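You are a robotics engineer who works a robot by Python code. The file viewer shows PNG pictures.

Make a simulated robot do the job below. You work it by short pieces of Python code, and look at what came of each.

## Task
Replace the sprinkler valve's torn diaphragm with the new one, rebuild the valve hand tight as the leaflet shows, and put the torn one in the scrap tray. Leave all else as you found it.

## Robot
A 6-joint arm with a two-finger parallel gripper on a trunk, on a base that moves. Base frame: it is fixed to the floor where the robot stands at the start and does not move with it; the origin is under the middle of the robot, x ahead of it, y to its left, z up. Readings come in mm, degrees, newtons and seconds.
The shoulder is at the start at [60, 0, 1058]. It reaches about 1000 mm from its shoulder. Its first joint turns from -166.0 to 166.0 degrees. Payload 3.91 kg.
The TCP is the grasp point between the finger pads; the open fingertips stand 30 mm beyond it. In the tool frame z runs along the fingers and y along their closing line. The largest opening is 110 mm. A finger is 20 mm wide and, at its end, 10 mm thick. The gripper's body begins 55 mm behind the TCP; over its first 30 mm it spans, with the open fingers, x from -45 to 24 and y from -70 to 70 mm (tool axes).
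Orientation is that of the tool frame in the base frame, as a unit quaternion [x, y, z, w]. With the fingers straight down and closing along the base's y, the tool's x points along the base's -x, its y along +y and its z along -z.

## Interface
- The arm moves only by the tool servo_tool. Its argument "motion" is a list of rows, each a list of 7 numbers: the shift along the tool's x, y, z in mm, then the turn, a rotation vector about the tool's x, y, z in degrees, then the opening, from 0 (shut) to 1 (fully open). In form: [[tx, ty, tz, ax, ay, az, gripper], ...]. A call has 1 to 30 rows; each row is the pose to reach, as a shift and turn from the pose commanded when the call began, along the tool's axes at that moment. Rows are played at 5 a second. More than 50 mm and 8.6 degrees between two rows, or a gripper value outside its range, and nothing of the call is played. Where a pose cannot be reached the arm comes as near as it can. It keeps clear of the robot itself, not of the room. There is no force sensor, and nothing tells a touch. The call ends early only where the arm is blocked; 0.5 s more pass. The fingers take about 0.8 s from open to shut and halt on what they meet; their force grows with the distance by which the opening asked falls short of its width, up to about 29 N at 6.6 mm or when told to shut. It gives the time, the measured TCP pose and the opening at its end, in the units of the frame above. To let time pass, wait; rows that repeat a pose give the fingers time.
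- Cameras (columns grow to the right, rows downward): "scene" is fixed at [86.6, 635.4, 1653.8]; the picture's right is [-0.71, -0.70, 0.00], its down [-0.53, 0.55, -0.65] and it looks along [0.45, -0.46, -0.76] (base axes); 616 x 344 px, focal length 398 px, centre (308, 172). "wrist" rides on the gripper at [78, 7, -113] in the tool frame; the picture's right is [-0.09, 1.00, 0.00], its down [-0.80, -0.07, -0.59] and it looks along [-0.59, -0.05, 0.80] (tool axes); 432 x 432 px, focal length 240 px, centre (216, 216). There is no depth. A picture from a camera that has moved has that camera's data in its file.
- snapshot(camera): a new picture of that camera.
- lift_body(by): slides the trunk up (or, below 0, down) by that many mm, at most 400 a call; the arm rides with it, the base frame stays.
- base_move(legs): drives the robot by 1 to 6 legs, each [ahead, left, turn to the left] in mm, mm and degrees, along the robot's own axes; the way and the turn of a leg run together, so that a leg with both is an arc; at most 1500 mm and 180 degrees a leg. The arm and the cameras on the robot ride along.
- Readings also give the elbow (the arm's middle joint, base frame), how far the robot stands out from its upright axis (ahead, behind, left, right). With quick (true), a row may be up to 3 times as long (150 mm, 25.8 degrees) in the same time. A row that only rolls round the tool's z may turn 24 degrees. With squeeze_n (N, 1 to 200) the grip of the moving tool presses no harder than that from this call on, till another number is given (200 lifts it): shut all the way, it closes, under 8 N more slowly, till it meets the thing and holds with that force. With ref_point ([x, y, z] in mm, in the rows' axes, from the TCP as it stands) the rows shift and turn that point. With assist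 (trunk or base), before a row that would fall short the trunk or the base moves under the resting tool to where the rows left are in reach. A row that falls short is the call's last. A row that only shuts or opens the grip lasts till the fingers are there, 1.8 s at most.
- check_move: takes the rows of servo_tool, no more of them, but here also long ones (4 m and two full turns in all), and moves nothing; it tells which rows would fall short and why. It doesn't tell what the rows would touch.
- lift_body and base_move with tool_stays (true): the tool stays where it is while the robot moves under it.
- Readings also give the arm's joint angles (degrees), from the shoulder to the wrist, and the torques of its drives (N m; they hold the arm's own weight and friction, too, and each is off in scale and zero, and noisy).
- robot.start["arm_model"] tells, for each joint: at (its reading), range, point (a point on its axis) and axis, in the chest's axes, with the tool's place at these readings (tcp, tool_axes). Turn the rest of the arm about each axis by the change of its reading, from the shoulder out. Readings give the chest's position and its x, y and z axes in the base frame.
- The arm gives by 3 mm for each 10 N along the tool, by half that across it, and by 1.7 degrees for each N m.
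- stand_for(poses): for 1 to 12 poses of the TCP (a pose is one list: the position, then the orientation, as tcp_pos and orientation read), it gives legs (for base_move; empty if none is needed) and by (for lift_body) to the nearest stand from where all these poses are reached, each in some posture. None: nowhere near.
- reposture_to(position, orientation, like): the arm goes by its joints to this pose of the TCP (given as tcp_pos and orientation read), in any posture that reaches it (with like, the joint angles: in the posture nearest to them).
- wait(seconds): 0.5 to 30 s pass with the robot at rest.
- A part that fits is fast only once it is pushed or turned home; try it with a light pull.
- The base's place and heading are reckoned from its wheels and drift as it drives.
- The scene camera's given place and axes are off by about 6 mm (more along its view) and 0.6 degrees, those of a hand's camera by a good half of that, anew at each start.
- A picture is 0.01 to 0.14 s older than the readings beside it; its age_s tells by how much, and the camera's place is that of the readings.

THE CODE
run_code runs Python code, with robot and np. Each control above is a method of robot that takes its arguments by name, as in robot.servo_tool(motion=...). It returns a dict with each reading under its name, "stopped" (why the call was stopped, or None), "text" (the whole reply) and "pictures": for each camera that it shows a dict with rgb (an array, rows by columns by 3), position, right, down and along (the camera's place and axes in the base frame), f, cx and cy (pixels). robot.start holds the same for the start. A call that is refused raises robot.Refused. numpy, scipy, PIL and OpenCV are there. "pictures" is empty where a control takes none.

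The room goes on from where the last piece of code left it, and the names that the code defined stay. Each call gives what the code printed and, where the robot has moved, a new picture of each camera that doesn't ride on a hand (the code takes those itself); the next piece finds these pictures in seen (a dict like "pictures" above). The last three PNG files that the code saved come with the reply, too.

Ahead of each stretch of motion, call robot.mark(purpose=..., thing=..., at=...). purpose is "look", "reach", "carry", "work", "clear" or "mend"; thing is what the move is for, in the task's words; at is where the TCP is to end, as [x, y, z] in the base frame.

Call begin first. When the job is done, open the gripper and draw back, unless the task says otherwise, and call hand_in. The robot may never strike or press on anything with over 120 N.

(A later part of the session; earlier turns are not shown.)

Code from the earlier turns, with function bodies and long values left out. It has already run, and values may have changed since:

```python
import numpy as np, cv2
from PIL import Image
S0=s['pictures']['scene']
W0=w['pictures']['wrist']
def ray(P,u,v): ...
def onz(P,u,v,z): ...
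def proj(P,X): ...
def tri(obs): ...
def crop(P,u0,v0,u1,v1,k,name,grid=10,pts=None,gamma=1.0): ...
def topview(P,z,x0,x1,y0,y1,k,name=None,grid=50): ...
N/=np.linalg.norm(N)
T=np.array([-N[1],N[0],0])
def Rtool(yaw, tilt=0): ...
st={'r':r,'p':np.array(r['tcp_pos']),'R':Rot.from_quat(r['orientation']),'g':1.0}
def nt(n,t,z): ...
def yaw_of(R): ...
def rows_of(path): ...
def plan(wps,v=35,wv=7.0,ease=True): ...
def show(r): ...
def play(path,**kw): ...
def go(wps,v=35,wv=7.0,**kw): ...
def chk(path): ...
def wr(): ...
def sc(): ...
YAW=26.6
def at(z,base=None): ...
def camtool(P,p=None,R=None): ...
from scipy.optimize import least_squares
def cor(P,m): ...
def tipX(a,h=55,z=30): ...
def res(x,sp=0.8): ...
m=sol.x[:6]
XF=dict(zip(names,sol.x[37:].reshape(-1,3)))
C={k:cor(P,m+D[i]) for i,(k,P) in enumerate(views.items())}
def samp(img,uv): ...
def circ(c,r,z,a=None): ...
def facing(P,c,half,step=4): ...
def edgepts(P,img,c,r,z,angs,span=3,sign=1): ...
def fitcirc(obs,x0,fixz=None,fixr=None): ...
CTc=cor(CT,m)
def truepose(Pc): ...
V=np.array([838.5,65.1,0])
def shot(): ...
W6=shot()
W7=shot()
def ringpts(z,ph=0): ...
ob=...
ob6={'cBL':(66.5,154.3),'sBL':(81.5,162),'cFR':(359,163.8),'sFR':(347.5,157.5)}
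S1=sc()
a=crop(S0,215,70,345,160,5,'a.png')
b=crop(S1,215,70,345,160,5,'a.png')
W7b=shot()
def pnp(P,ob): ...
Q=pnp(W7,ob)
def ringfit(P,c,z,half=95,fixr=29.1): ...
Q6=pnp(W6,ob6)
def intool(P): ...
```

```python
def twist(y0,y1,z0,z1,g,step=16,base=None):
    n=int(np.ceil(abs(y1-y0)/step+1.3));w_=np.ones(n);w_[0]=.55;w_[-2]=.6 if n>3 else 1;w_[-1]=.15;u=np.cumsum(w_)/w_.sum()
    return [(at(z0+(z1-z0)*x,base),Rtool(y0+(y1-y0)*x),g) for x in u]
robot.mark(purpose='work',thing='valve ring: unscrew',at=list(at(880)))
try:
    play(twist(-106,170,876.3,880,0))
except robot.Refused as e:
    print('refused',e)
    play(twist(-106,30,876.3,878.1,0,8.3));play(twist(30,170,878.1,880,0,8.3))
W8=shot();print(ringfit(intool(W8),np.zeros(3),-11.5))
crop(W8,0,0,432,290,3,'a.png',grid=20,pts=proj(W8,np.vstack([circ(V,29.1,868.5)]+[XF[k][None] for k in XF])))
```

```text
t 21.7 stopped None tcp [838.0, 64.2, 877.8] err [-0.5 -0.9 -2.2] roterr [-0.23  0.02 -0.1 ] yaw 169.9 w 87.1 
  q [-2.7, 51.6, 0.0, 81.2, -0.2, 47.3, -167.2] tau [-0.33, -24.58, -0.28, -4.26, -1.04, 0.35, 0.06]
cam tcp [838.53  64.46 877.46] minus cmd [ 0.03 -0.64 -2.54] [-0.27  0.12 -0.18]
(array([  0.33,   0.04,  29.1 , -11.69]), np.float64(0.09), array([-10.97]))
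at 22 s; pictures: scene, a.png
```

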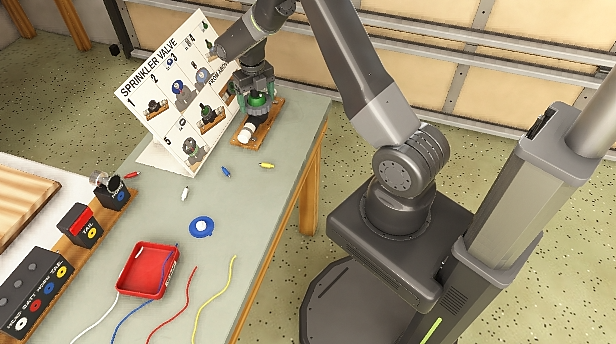

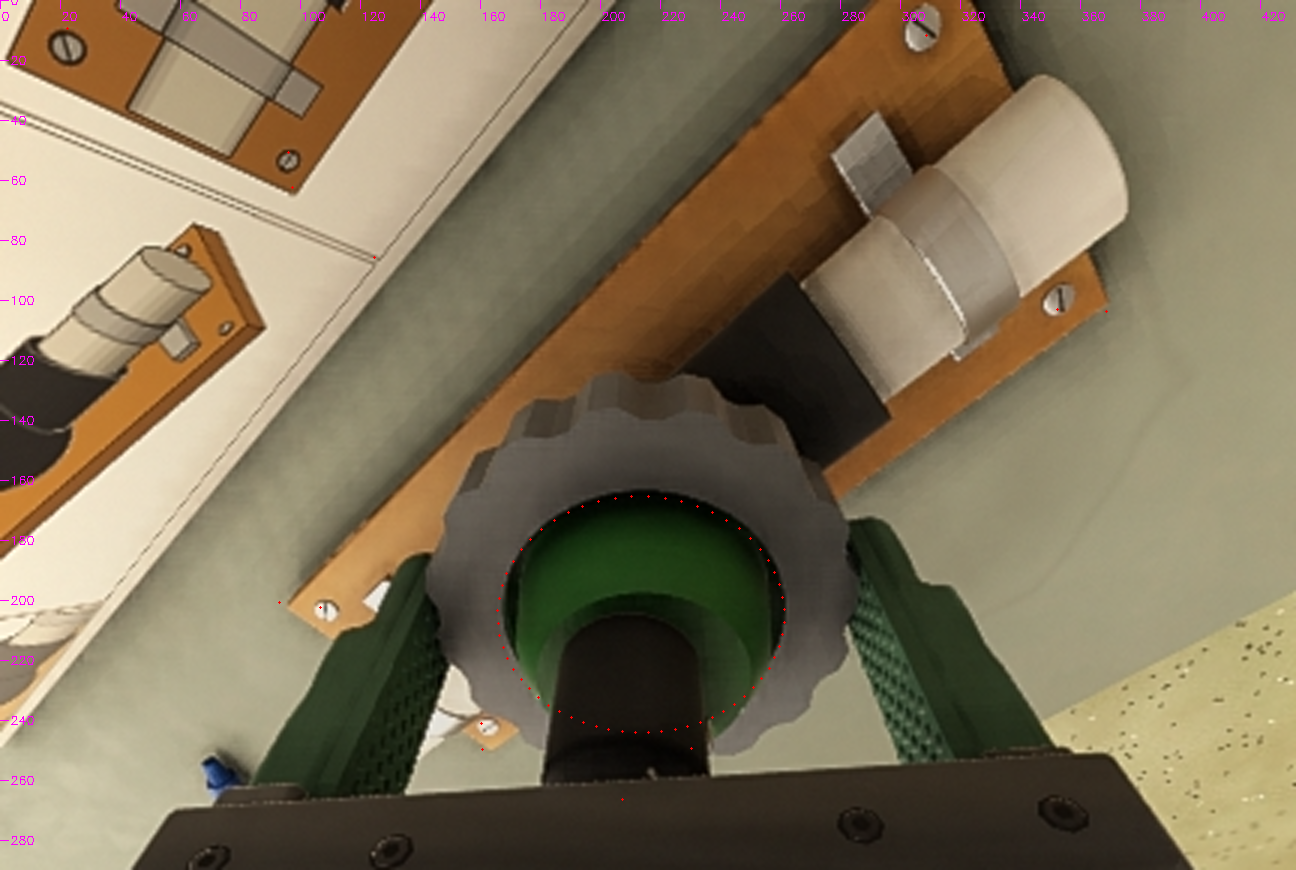

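```python
Q8=pnp(W8,{'lj':(125,87.5),'cBL':(96,201.5),'sBL':(108.7,203.3),'cFR':(369.3,101.3),'sFR':(353,99.7),'sBR':(307.7,9.3),'sFL':(162.7,242),'cFL':(164,250.3),'lb1':(99,64.7),'ls1':(96,53.5),'ls2':(22.3,16)})
print(ringfit(Q8,V,866.5))
robot.mark(purpose='work',thing='valve ring: regrip and unscrew',at=list(at(877.5)))
path=[(at(878),Rtool(170),0.95)]+twist(170,-167.5,878,877,0.95,23)+[(at(877),Rtool(-167.5),0.0)]
play(path)
W9=shot();print(ringfit(intool(W9),np.zeros(3),-11.5))
play(twist(-167.5,-55,877.5,880.5,0))
W10=shot();print(ringfit(intool(W10),np.zeros(3),-11.5))
crop(W10,0,0,432,290,3,'a.png',grid=20,pts=proj(W10,np.vstack([circ(V,29.1,868)]+[XF[k][None] for k in XF])))
```

```text
pnp tcp [839.28  65.21 878.04] [-0.19  0.38 -1.24] 1.2458811491011985
(array([838.93,  65.17,  29.1 , 866.38]), np.float64(0.09), array([865.52]))
t 26.8 stopped None tcp [838.2, 64.3, 876.6] err [-0.3 -0.8 -0.4] roterr [0.   0.   0.02] yaw -167.5 w 87.9 
  q [-2.6, 51.7, 0.0, 81.0, 0.2, 47.2, 169.7] tau [1.72, -23.13, 0.01, -4.6, -1.22, 0.12, 0.14]
cam tcp [838.72  64.66 876.73] minus cmd [ 0.22 -0.44 -0.27] [0.12 0.11 0.02]
(array([  0.66,   0.  ,  29.1 , -10.59]), np.float64(0.1), array([-9.15]))
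t 28.9 stopped None tcp [838.9, 64.7, 877.1] err [ 0.4 -0.4 -3.4] roterr [-0.05  0.15  0.08] yaw -54.9 w 87.9 
  q [-2.7, 51.6, 0.0, 81.1, -0.1, 47.4, 57.5] tau [-0.02, -26.54, -0.26, -6.84, -1.33, -0.43, 0.13]
cam tcp [837.89  65.03 878.88] minus cmd [-0.61 -0.07 -1.62] [-0.14  0.12  0.01]
(array([  0.69,  -0.03,  29.1 , -10.66]), np.float64(0.09), array([-9.15]))
at 29 s; pictures: scene, a.png
```

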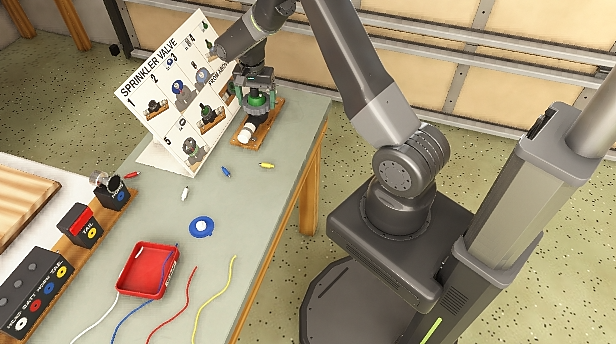

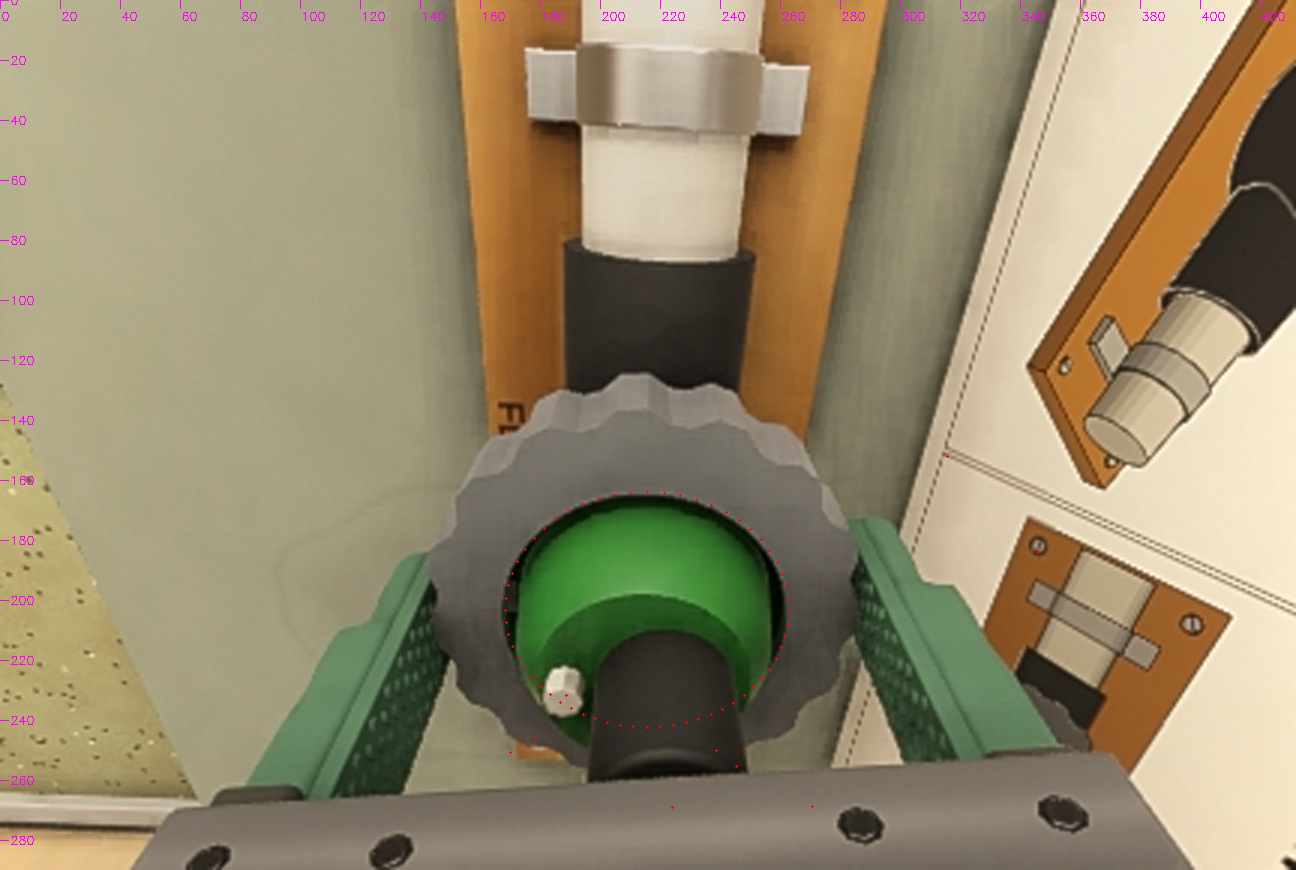

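```python
play(twist(-55,58,880.5,882,0))
W11=shot();print(ringfit(intool(W11),np.zeros(3),-11.5))
crop(W11,0,0,432,290,3,'a.png',grid=20,pts=proj(W11,np.vstack([circ(V,29.1,869)]+[XF[k][None] for k in XF])))
```

```text
t 31.0 stopped None tcp [841.0, 64.0, 878.3] err [ 2.5 -1.1 -3.7] roterr [-0.1  -0.06  0.31] yaw 58.3 w 87.9 
  q [-2.7, 51.4, 0.0, 81.3, -0.1, 47.1, -55.6] tau [1.51, -26.59, -0.34, -6.29, -1.65, -0.11, 0.07]
cam tcp [838.02  64.05 879.47] minus cmd [-0.48 -1.05 -2.53] [-0.07 -0.18  0.19]
(array([  0.7 ,  -0.01,  29.1 , -10.75]), np.float64(0.12), array([-9.23]))
at 31 s; pictures: scene, a.png
```

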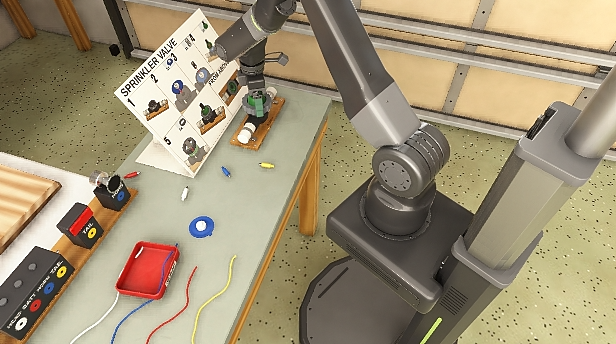

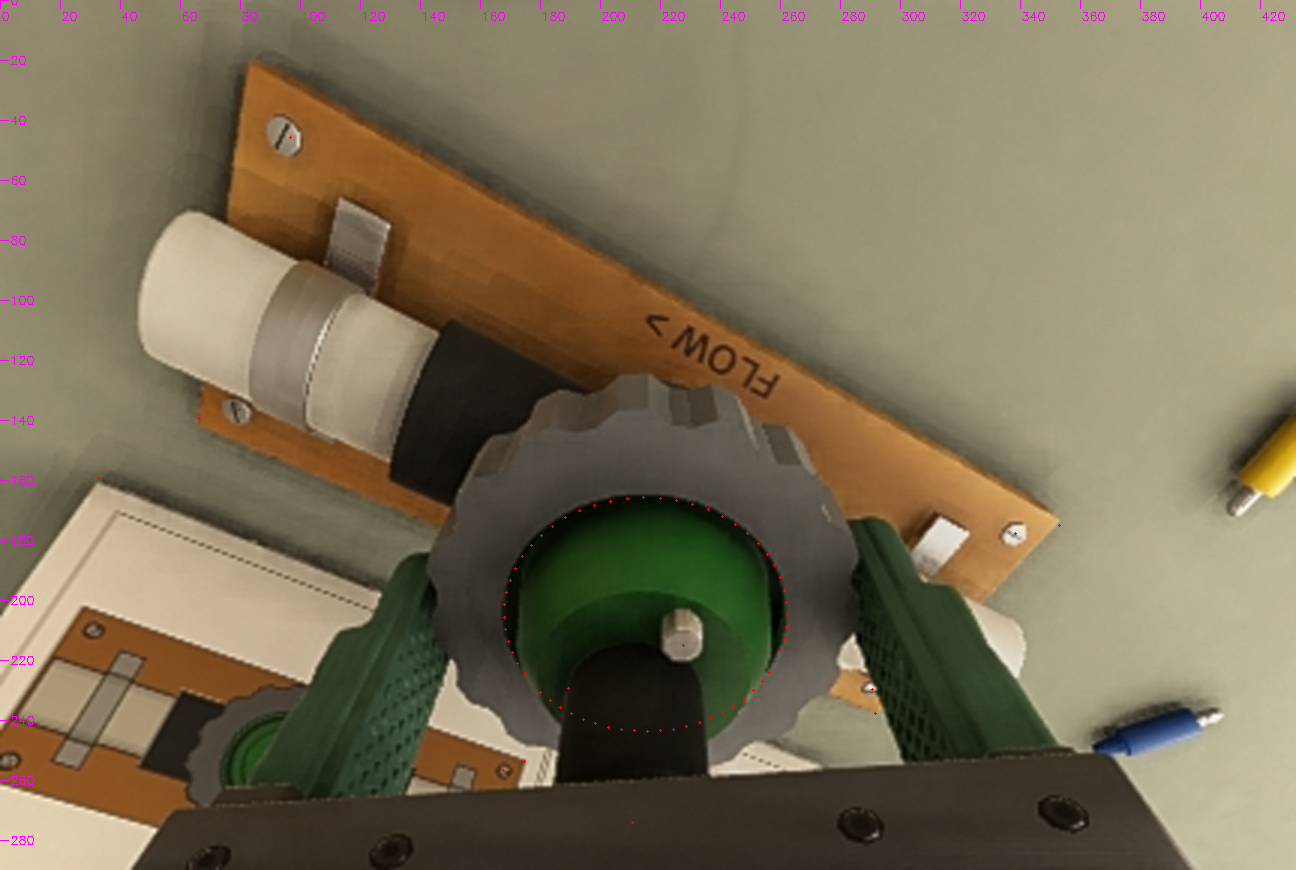

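```python
play(twist(58,170,882,883,0))
W12=shot();print(ringfit(intool(W12),np.zeros(3),-11.5))
crop(W12,0,0,432,290,3,'a.png',grid=20,pts=proj(W12,np.vstack([circ(V,29.1,870)]+[XF[k][None] for k in XF])))
```

```text
t 33.2 stopped None tcp [839.8, 63.5, 879.5] err [ 1.3 -1.6 -3.5] roterr [ 0.22 -0.13 -0.1 ] yaw 169.9 w 87.9 
  q [-2.6, 51.3, 0.0, 81.2, 0.2, 47.3, -167.6] tau [0.21, -28.12, -0.25, -5.75, -1.39, 0.48, 0.09]
cam tcp [838.96  65.47 879.96] minus cmd [ 0.46  0.37 -3.04] [ 0.2   0.07 -0.25]
(array([  0.6 ,   0.01,  29.1 , -10.52]), np.float64(0.08), array([-9.22]))
at 33 s; pictures: scene, a.png
```

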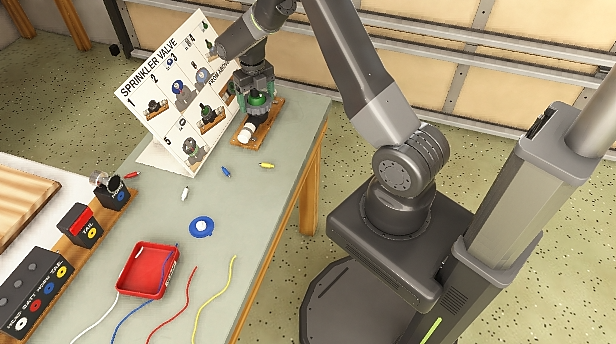

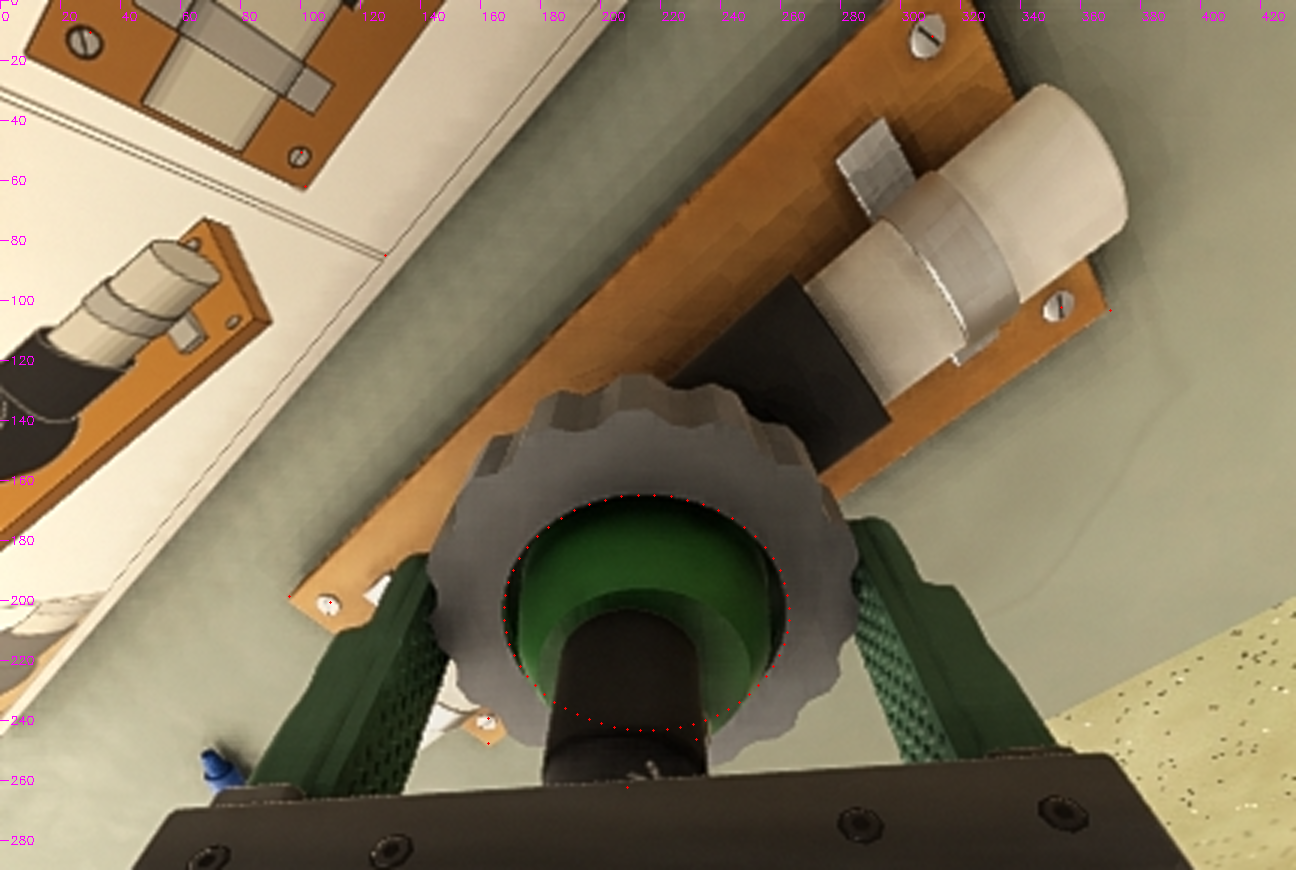

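```python
robot.mark(purpose='work',thing='valve ring: regrip and unscrew',at=list(at(883)))
path=[(at(883),Rtool(170),0.95)]+twist(170,-145,881.5,880.5,0.95,23)+[(at(880.5),Rtool(-145),0.0)]
play(path)
play(twist(-145,-45,881.5,884.5,0))
W13=shot();print(ringfit(intool(W13),np.zeros(3),-11.5))
crop(W13,0,0,432,290,3,'a.png',grid=20,pts=proj(W13,np.vstack([circ(V,29.1,871)]+[XF[k][None] for k in XF])))
```

```text
t 38.4 stopped None tcp [839.0, 63.7, 880.0] err [ 0.5 -1.4 -0.5] roterr [-0.07 -0.14  0.17] yaw -144.8 w 87.5 
  q [-2.6, 51.3, 0.0, 81.2, 0.0, 47.3, 147.2] tau [0.94, -23.33, 0.04, -4.5, -1.08, -0.06, 0.07]
t 40.4 stopped None tcp [838.3, 64.2, 881.0] err [-0.2 -0.9 -3.5] roterr [-0.11  0.04  0.33] yaw -44.7 w 87.5 
  q [-2.7, 51.1, 0.0, 81.3, 0.0, 47.4, 47.1] tau [-1.48, -28.3, 0.06, -4.48, -0.76, 1.24, 0.09]
cam tcp [838.85  64.47 881.01] minus cmd [ 0.35 -0.63 -3.49] [-0.01 -0.    0.32]
(array([ -0.02,   0.03,  29.1 , -11.2 ]), np.float64(0.09), array([-11.25]))
at 40 s; pictures: scene, a.png
```

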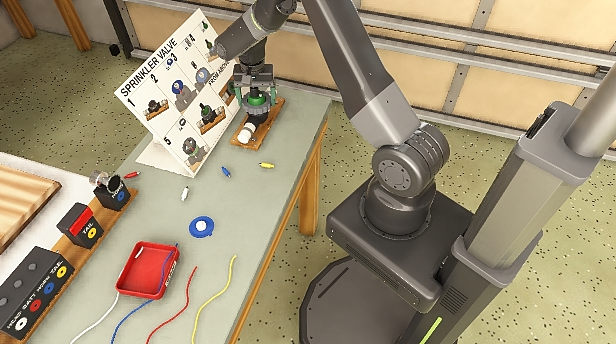

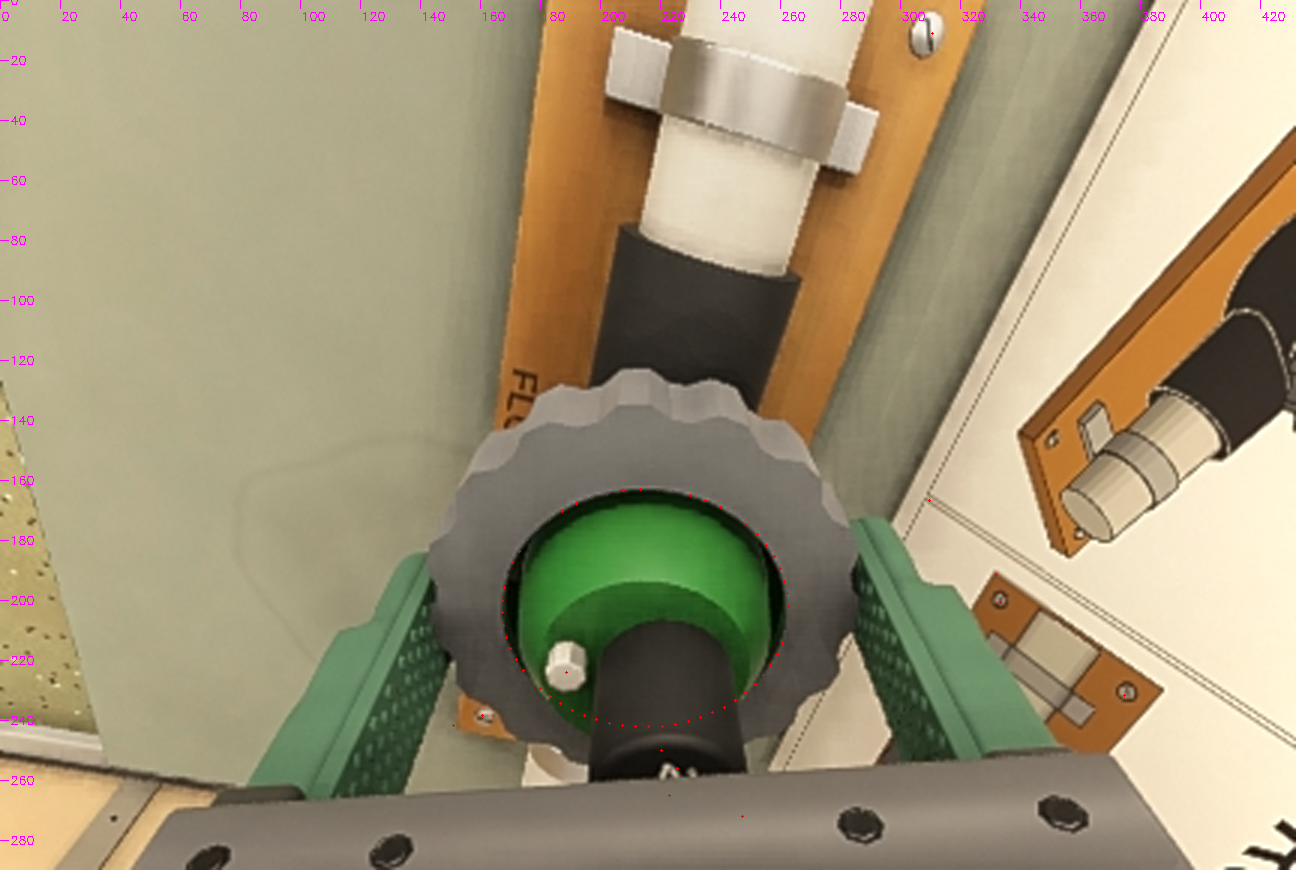

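```python
play(twist(-45,60,884.5,885,0))
W14=shot();print(ringfit(intool(W14),np.zeros(3),-11.5))
crop(W14,0,0,432,290,3,'a.png',grid=20,pts=proj(W14,np.vstack([circ(V,29.1,871)]+[XF[k][None] for k in XF])))
```

```text
t 42.3 stopped None tcp [838.5, 65.3, 881.8] err [ 0.   0.2 -3.2] roterr [-0.1  -0.06  0.1 ] yaw 60.1 w 87.5 
  q [-2.7, 51.2, 0.0, 81.1, 0.0, 47.7, -57.6] tau [0.94, -25.96, 0.21, -6.43, -1.43, 0.22, 0.12]
cam tcp [838.96  63.93 881.68] minus cmd [ 0.46 -1.17 -3.32] [ 0.06 -0.02 -0.05]
(array([ -0.15,   0.03,  29.1 , -10.98]), np.float64(0.12), array([-11.31]))
at 42 s; pictures: scene, a.png
```

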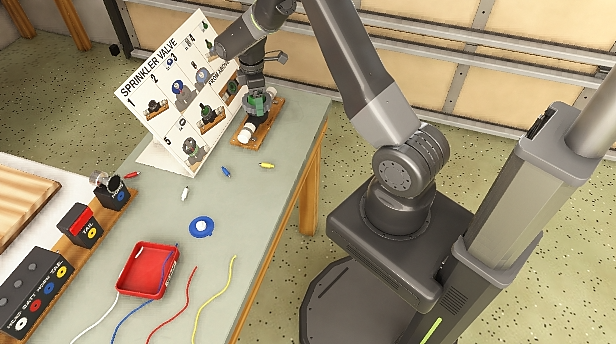

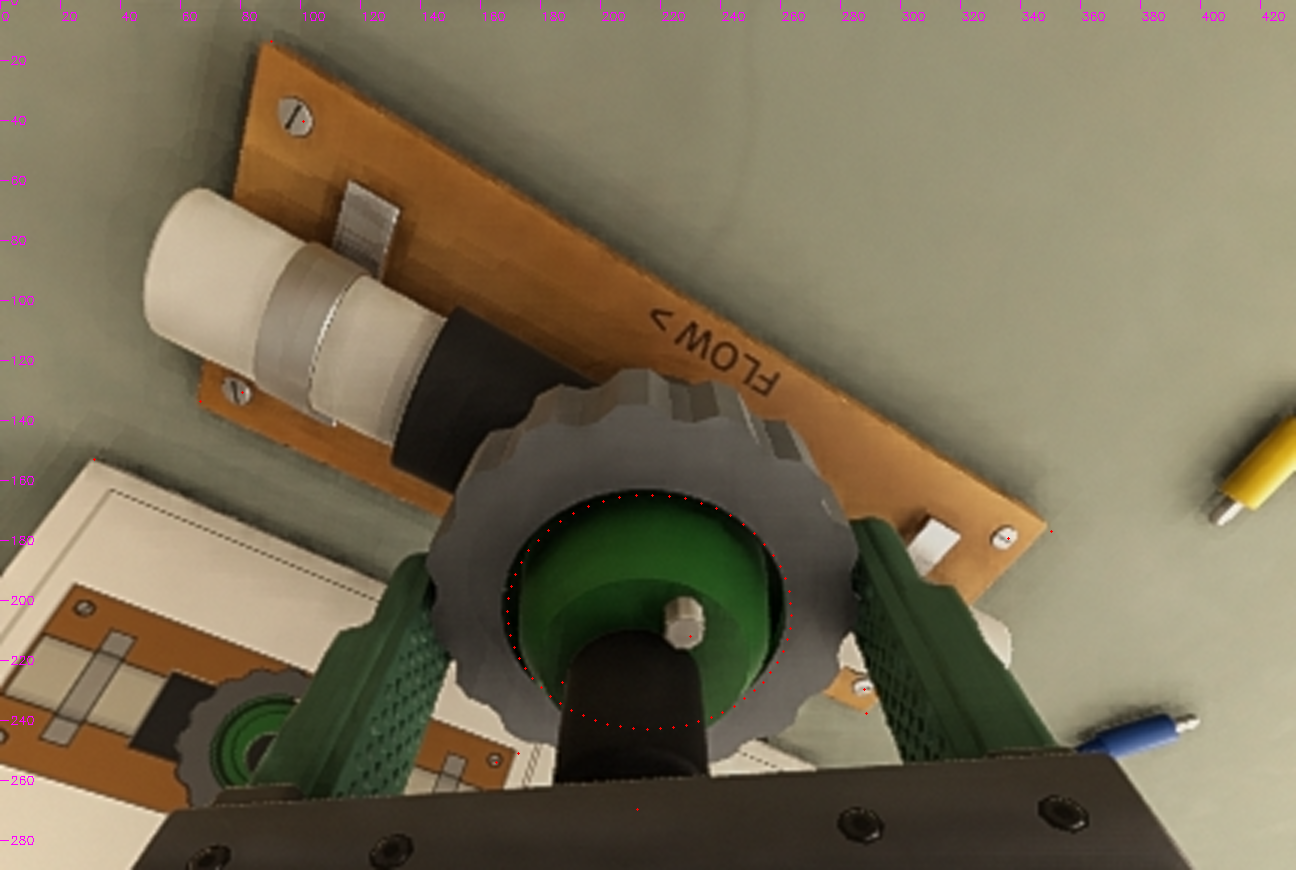

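```python
play(twist(60,170,885,886,0))
W15=shot();print(ringfit(intool(W15),np.zeros(3),-11.5))
crop(W15,0,0,432,290,3,'a.png',grid=20,pts=proj(W15,np.vstack([circ(V,29.1,872)]+[XF[k][None] for k in XF])))
```

```text
t 44.4 stopped None tcp [839.1, 64.1, 884.4] err [ 0.6 -1.  -1.6] roterr [-0.22  0.13  0.13] yaw 170.1 w 87.5 
  q [-2.7, 50.9, 0.0, 81.0, -0.2, 48.2, -167.4] tau [0.38, -23.47, -0.22, -4.54, -0.7, 0.05, 0.13]
cam tcp [838.87  64.94 885.42] minus cmd [ 0.37 -0.16 -0.58] [-0.13  0.2   0.11]
(array([ -0.15,   0.04,  29.1 , -10.89]), np.float64(0.07), array([-11.23]))
at 44 s; pictures: scene, a.png
```

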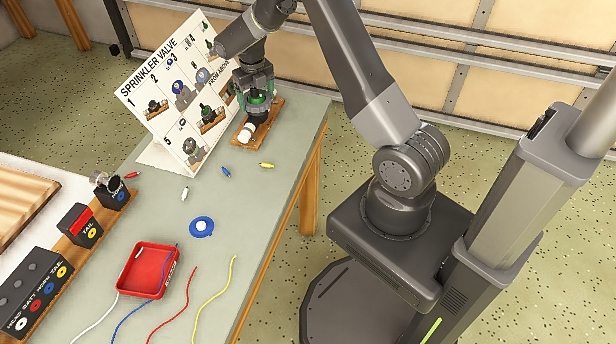

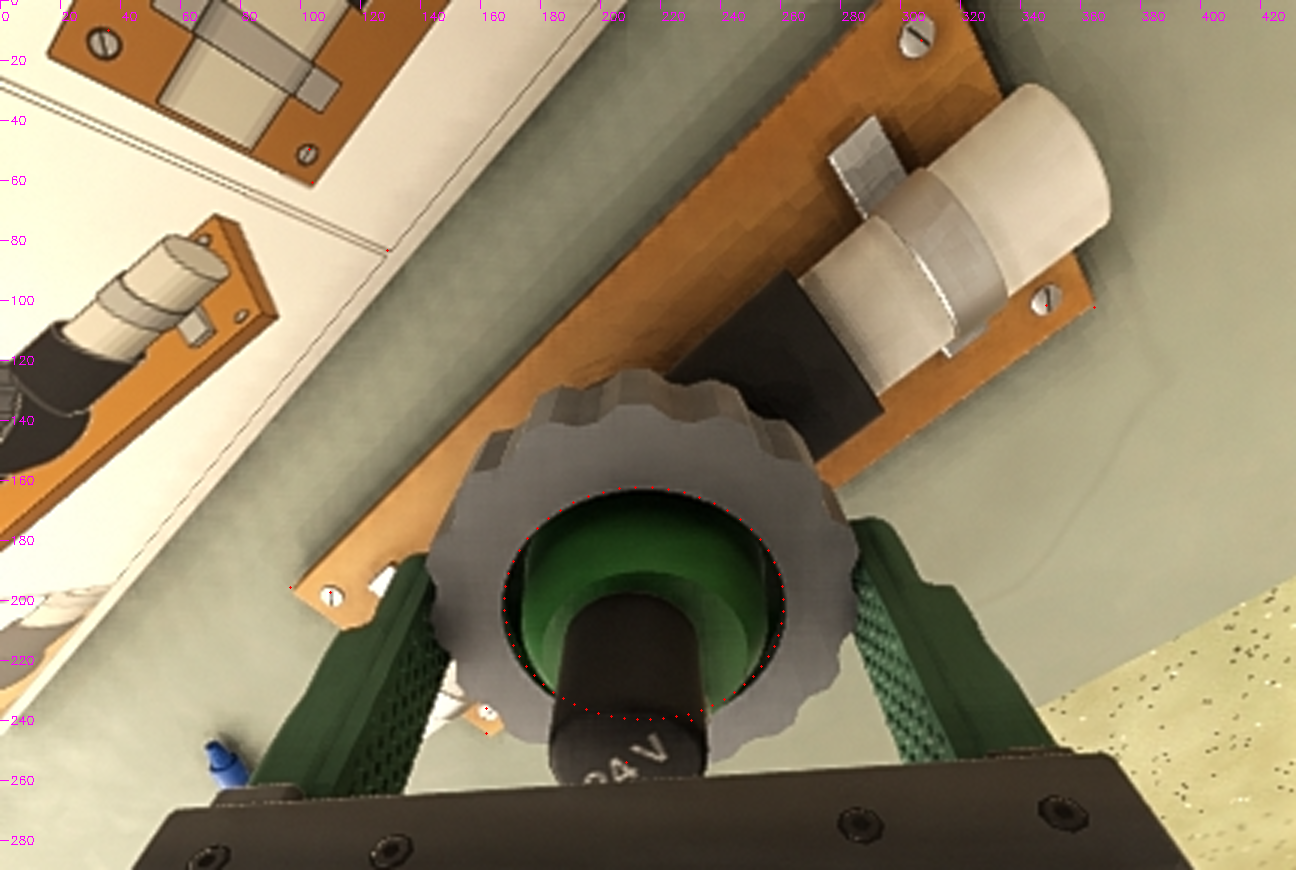

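```python
robot.mark(purpose='carry',thing='valve ring',at=list(at(968)))
go([(at(895),Rtool(170),0),(at(930),Rtool(167),0),(at(968),Rtool(150),0)],v=22)
W16=shot()
crop(W16,0,0,432,290,3,'a.png',grid=20)
W0c=cor(W0,m)
def linefit(obs):
    # horizontal line: heading a, offset d, height z
    def f(x):
        n_=np.array([np.cos(x[0]),np.sin(x[0]),0]);return np.array([onz(P,u,v,x[2])@n_-x[1] for P,u,v in obs])
    s=least_squares(f,[np.arctan2(N[1],N[0]),590,778]);return np.degrees(s.x[0]),s.x[1:],s.fun
print(linefit([(C['1'],226.5,196.5),(C['1'],432,94),(C['5'],248,248.3),(C['5'],310,232),(W13,0,127),(W13,35,250),(W15,350,235),(W15,432,192.5),(W10,0,128),(W10,66,266)]))
crop(C['1'],200,60,432,280,5,'b.png',grid=20)
```

```text
t 45.9 stopped None tcp [838.8, 64.8, 966.1] err [ 0.3 -0.3 -1.9] roterr [-0.  -0.   0.2] yaw 150.2 w 87.5 
  q [-2.7, 43.2, 0.0, 78.8, 0.0, 57.9, -147.6] tau [-0.71, -20.92, 0.15, -5.85, -0.81, 0.21, 0.17]
cam tcp [839.28  65.96 967.4 ] minus cmd [ 0.78  0.86 -0.6 ] [-0.01  0.01  0.08]
(np.float64(26.40511808427675), array([593.87, 780.45]), array([-2.45,  2.18, -2.94, -1.21,  0.53,  1.15,  0.18,  0.99, -0.6 ,  2.16]))
at 46 s; pictures: scene, a.png, b.png
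```

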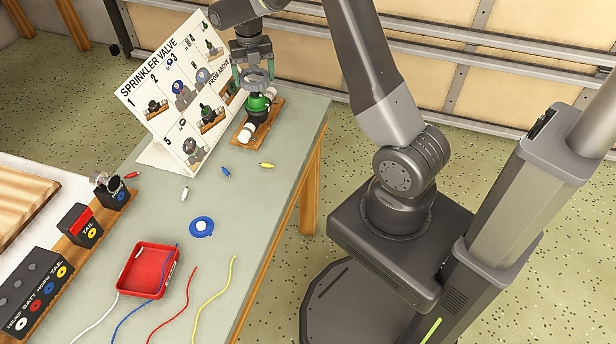

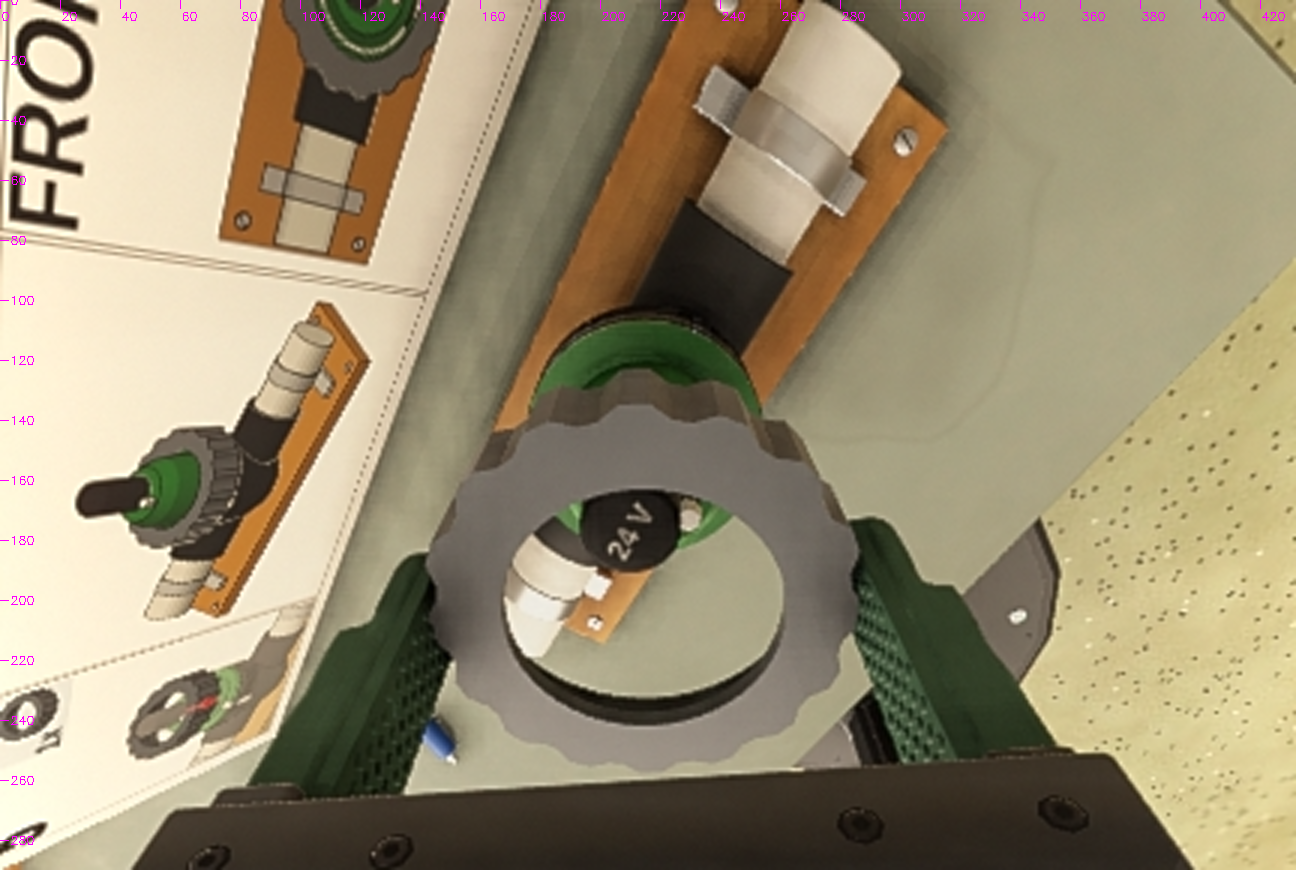

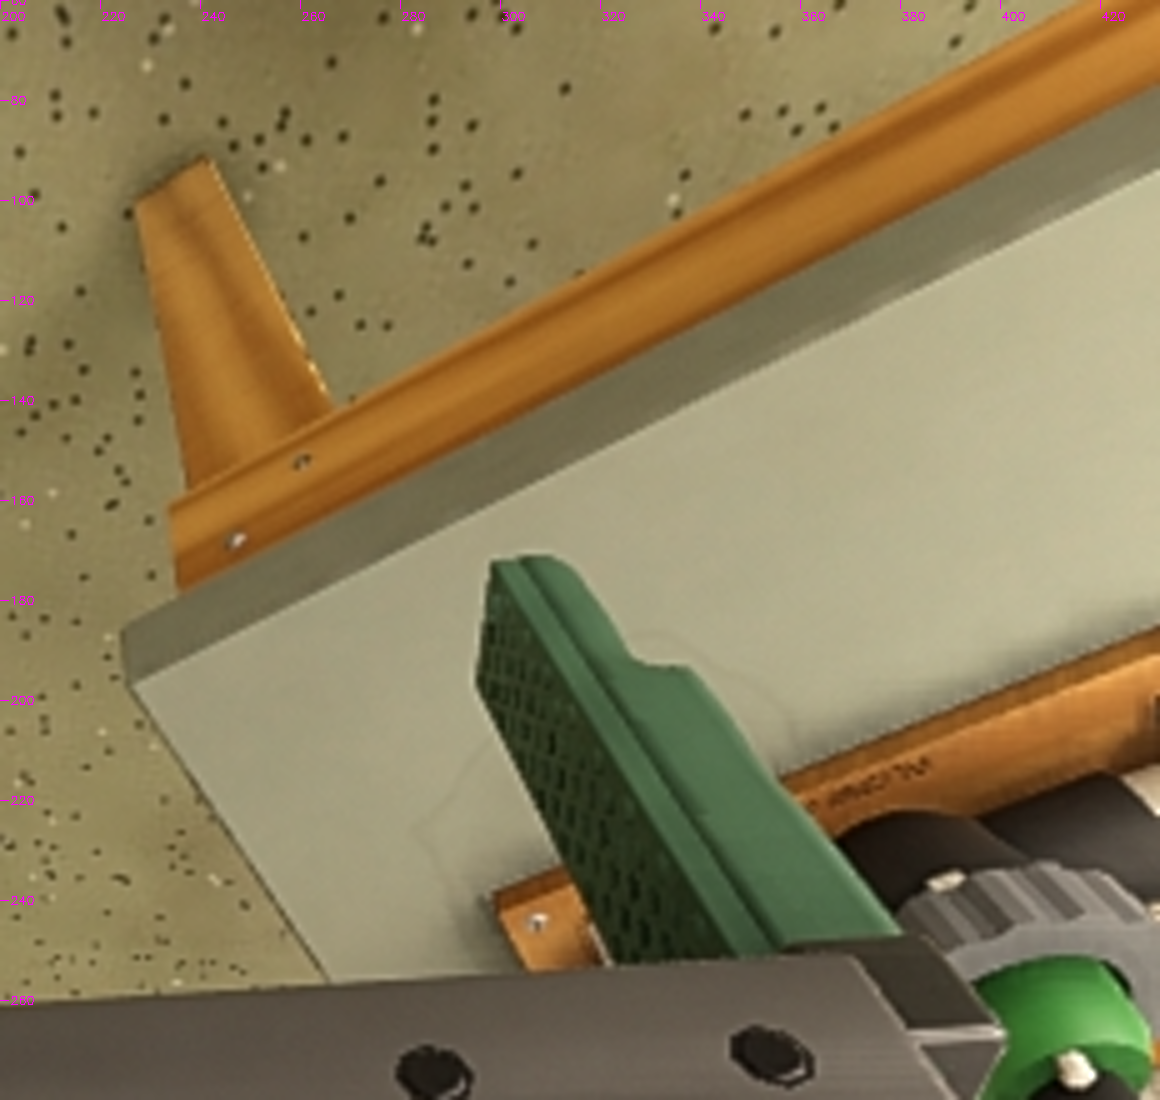

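```python
It=intool(W16);d=ray(It,214,123);o=It['position']
tt=np.roots([d[:2]@d[:2],2*o[:2]@d[:2],o[:2]@o[:2]-45**2]).min();print('ring bottom in tool',o+tt*d)
d=ray(It,214,135);tt=np.roots([d[:2]@d[:2],2*o[:2]@d[:2],o[:2]@o[:2]-45**2]).min();print('ring top in tool',o+tt*d)
print('table corner',onz(C['1'],226.5,196.5,779)@np.array([N,T]).T)
for z in (776,778,780,782): print(z,onz(C['1'],298.4,238.4,z),onz(C['1'],299.3,241.3,790),onz(C['1'],432,185.3,z)@N,onz(C['1'],432,190.5,790)@N)
PR=nt(664,-425,0)
robot.mark(purpose='carry',thing='valve ring',at=list(at(811,PR)))
path=plan([(nt(715,-375,962),Rtool(95),0),(nt(668,-421,900),Rtool(45),0),(at(822,PR),Rtool(YAW),0)],v=35,wv=8.2)
print(len(path));chk(path);play(path)
W17=shot()
crop(W17,0,0,432,290,3,'a.png',grid=20)
```

```text
ring bottom in tool [-44.87   3.47 -30.86]
ring top in tool [-44.85   3.61  -9.7 ]
table corner [ 590.38 -500.84]
776 [855.24 -58.97 776.  ] [849.19 -61.96 790.  ] 742.4960705953637 738.27268257438
778 [853.37 -59.73 778.  ] [849.19 -61.96 790.  ] 740.4536590108428 738.27268257438
780 [851.5 -60.5 780. ] [849.19 -61.96 790.  ] 738.4112474263219 738.27268257438
782 [849.63 -61.26 782.  ] [849.19 -61.96 790.  ] 736.368835841801 738.27268257438
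17
every row is in reach
t 49.8 stopped None tcp [784.7, -84.5, 822.4] err [ 0.66 -2.02  0.4 ] roterr [-0.06 -0.25  0.11] yaw 26.7 w 87.5 
  q [14.0, 56.1, 0.0, 85.1, 0.0, 38.4, -40.9] tau [-1.17, -22.9, -0.23, -3.71, -0.75, 0.16, 0.18]
cam tcp [784.08 -83.54 822.25] minus cmd [ 0.04 -1.06  0.25] [-0.02 -0.28  0.1 ]
at 50 s; pictures: scene, a.png
```

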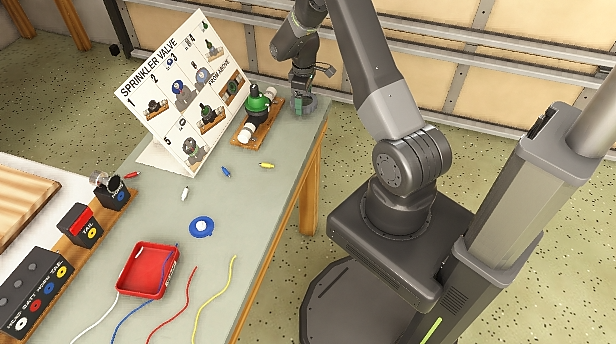

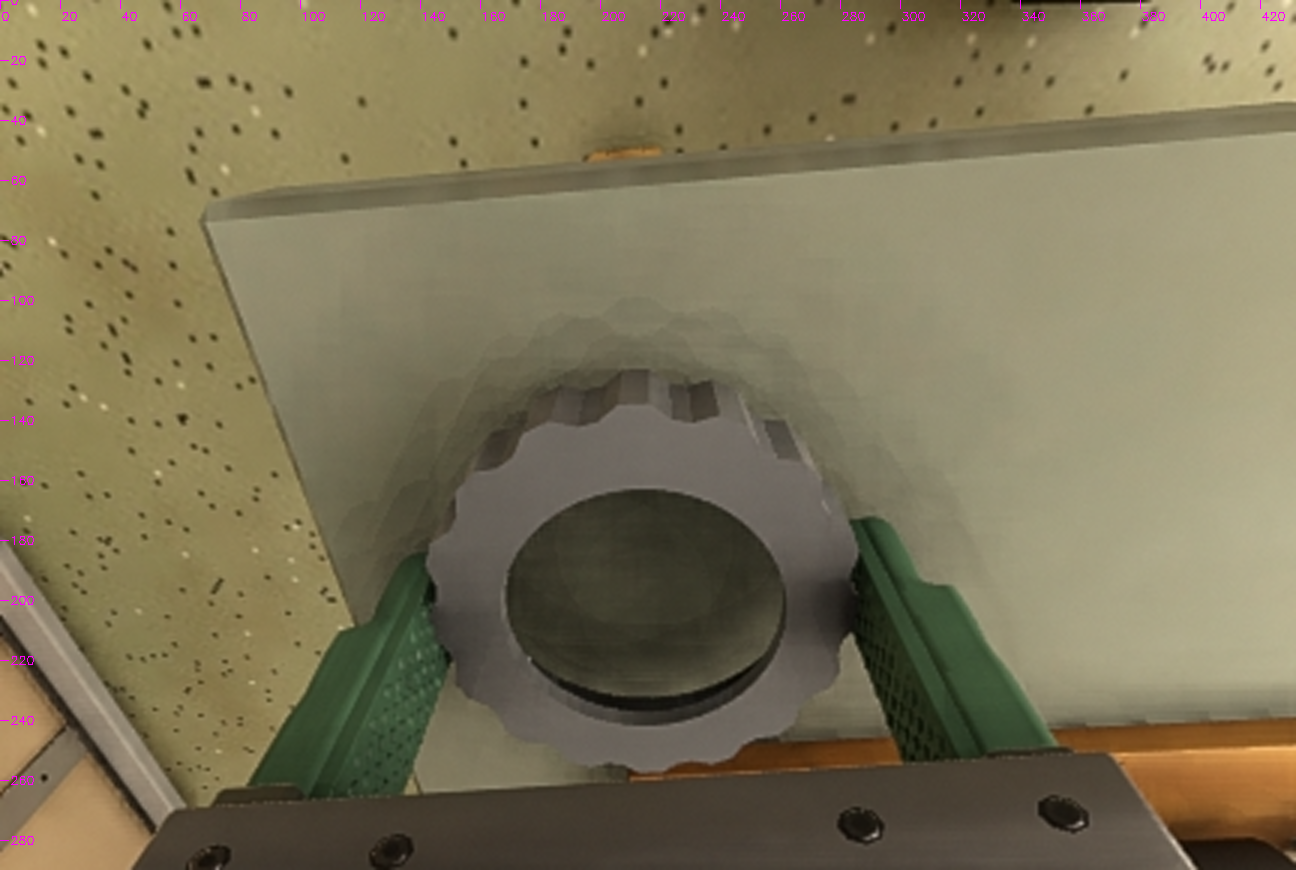

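```python
print(tri([(W17,69.3,74.3),(C['1'],226.5,196.5)]))
print(onz(W17,432,246,790)@N,onz(W17,300,250,790)@N,[(z,round(onz(W17,432,238.8,z)@N,1),round(onz(W17,300,243.2,z)@N,1)) for z in(777,778,779,780,781,782)])
print(linefit([(C['1'],226.5,196.5),(C['1'],432,94),(C['5'],248,248.3),(C['5'],310,232),(W17,69.3,74.3),(W17,432,43.7),(W16,432,86),(W16,264,255)]))
go([(at(811,PR),Rtool(YAW),0)],v=5)
W18=shot()
```

```text
(array([ 750.93, -183.23,  780.93]), [array([-0.1,  0.1]), array([ 0., -0.])])
731.4462383689483 727.3763861520515 [(777, np.float64(736.2), np.float64(732.2)), (778, np.float64(735.2), np.float64(731.3)), (779, np.float64(734.2), np.float64(730.3)), (780, np.float64(733.2), np.float64(729.3)), (781, np.float64(732.2), np.float64(728.3)), (782, np.float64(731.2), np.float64(727.3))]
(np.float64(25.385049628939868), array([599.46, 781.05]), array([ 0.4 , -0.04, -2.7 ,  0.83,  0.38, -1.49,  0.44,  2.2 ]))
t 51.0 stopped None tcp [784.0, -84.4, 811.0] err [-0.04 -1.92  0.  ] roterr [-0.2  -0.16  0.33] yaw 26.9 w 87.5 
  q [13.9, 57.4, 0.0, 85.0, -0.2, 37.4, -40.8] tau [-0.71, -22.91, -0.05, -3.37, -0.65, 0.1, 0.16]
cam tcp [783.37 -83.07 812.26] minus cmd [-0.67 -0.59  1.26] [ 0.01 -0.05  0.19]
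at 51 s; pictures: scene
```

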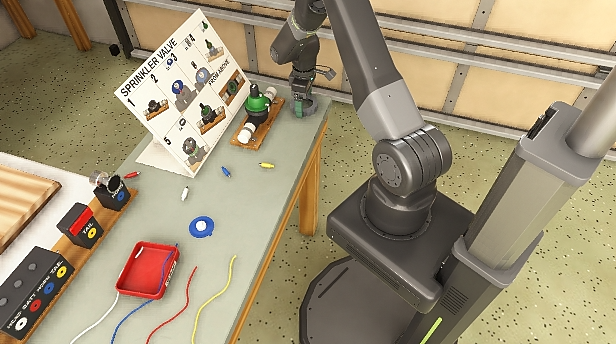

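```python
ZT=781.3;YAW=25.6
N=np.array([np.cos(np.radians(YAW)),np.sin(np.radians(YAW)),0]);T=np.array([-N[1],N[0],0])
SOL=np.array([842.2,66.9,0])
robot.mark(purpose='clear',thing='valve ring',at=list(at(850,PR)))
play([(st['p'],st['R'],0.97)])
robot.mark(purpose='reach',thing='bonnet',at=list(at(960,SOL)))
go([(at(850,PR),Rtool(YAW),0.97),(at(935,PR*.75+SOL*.25),Rtool(YAW),0.7),(at(968,PR*.25+SOL*.75),Rtool(YAW),0.5),(at(960,SOL),Rtool(YAW),0.45)],v=38)
W19=shot()
crop(W19,120,70,320,240,6,'a.png',grid=20,gamma=.8,pts=proj(W19,np.vstack([circ(SOL,11,916.8),XF['bleed'][None]])))
crop(W19,0,0,432,290,3,'b.png',grid=20,pts=proj(W19,np.vstack([XF[k][None] for k in XF])))
```

```text
t 51.8 stopped None tcp [784.3, -84.0, 811.1] err [ 0.26 -1.52  0.1 ] roterr [-0.09 -0.14  0.33] yaw 26.9 w 106.8 
  q [13.9, 57.4, 0.0, 84.9, -0.2, 37.6, -40.8] tau [-0.32, -23.26, -0.34, -2.77, -0.66, 0.13, 0.12]
t 54.5 stopped None tcp [842.5, 66.4, 960.1] err [ 0.3 -0.5  0.1] roterr [-0.09 -0.14 -0.19] yaw 25.4 w 49.4 
  q [-2.9, 44.1, 0.0, 78.6, -0.2, 57.0, -22.6] tau [-0.06, -22.16, -0.5, -5.22, -0.83, 0.08, 0.2]
cam tcp [841.48  66.02 959.92] minus cmd [-0.72 -0.88 -0.08] [-0.07 -0.2  -0.26]
at 54 s; pictures: scene, a.png, b.png
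```

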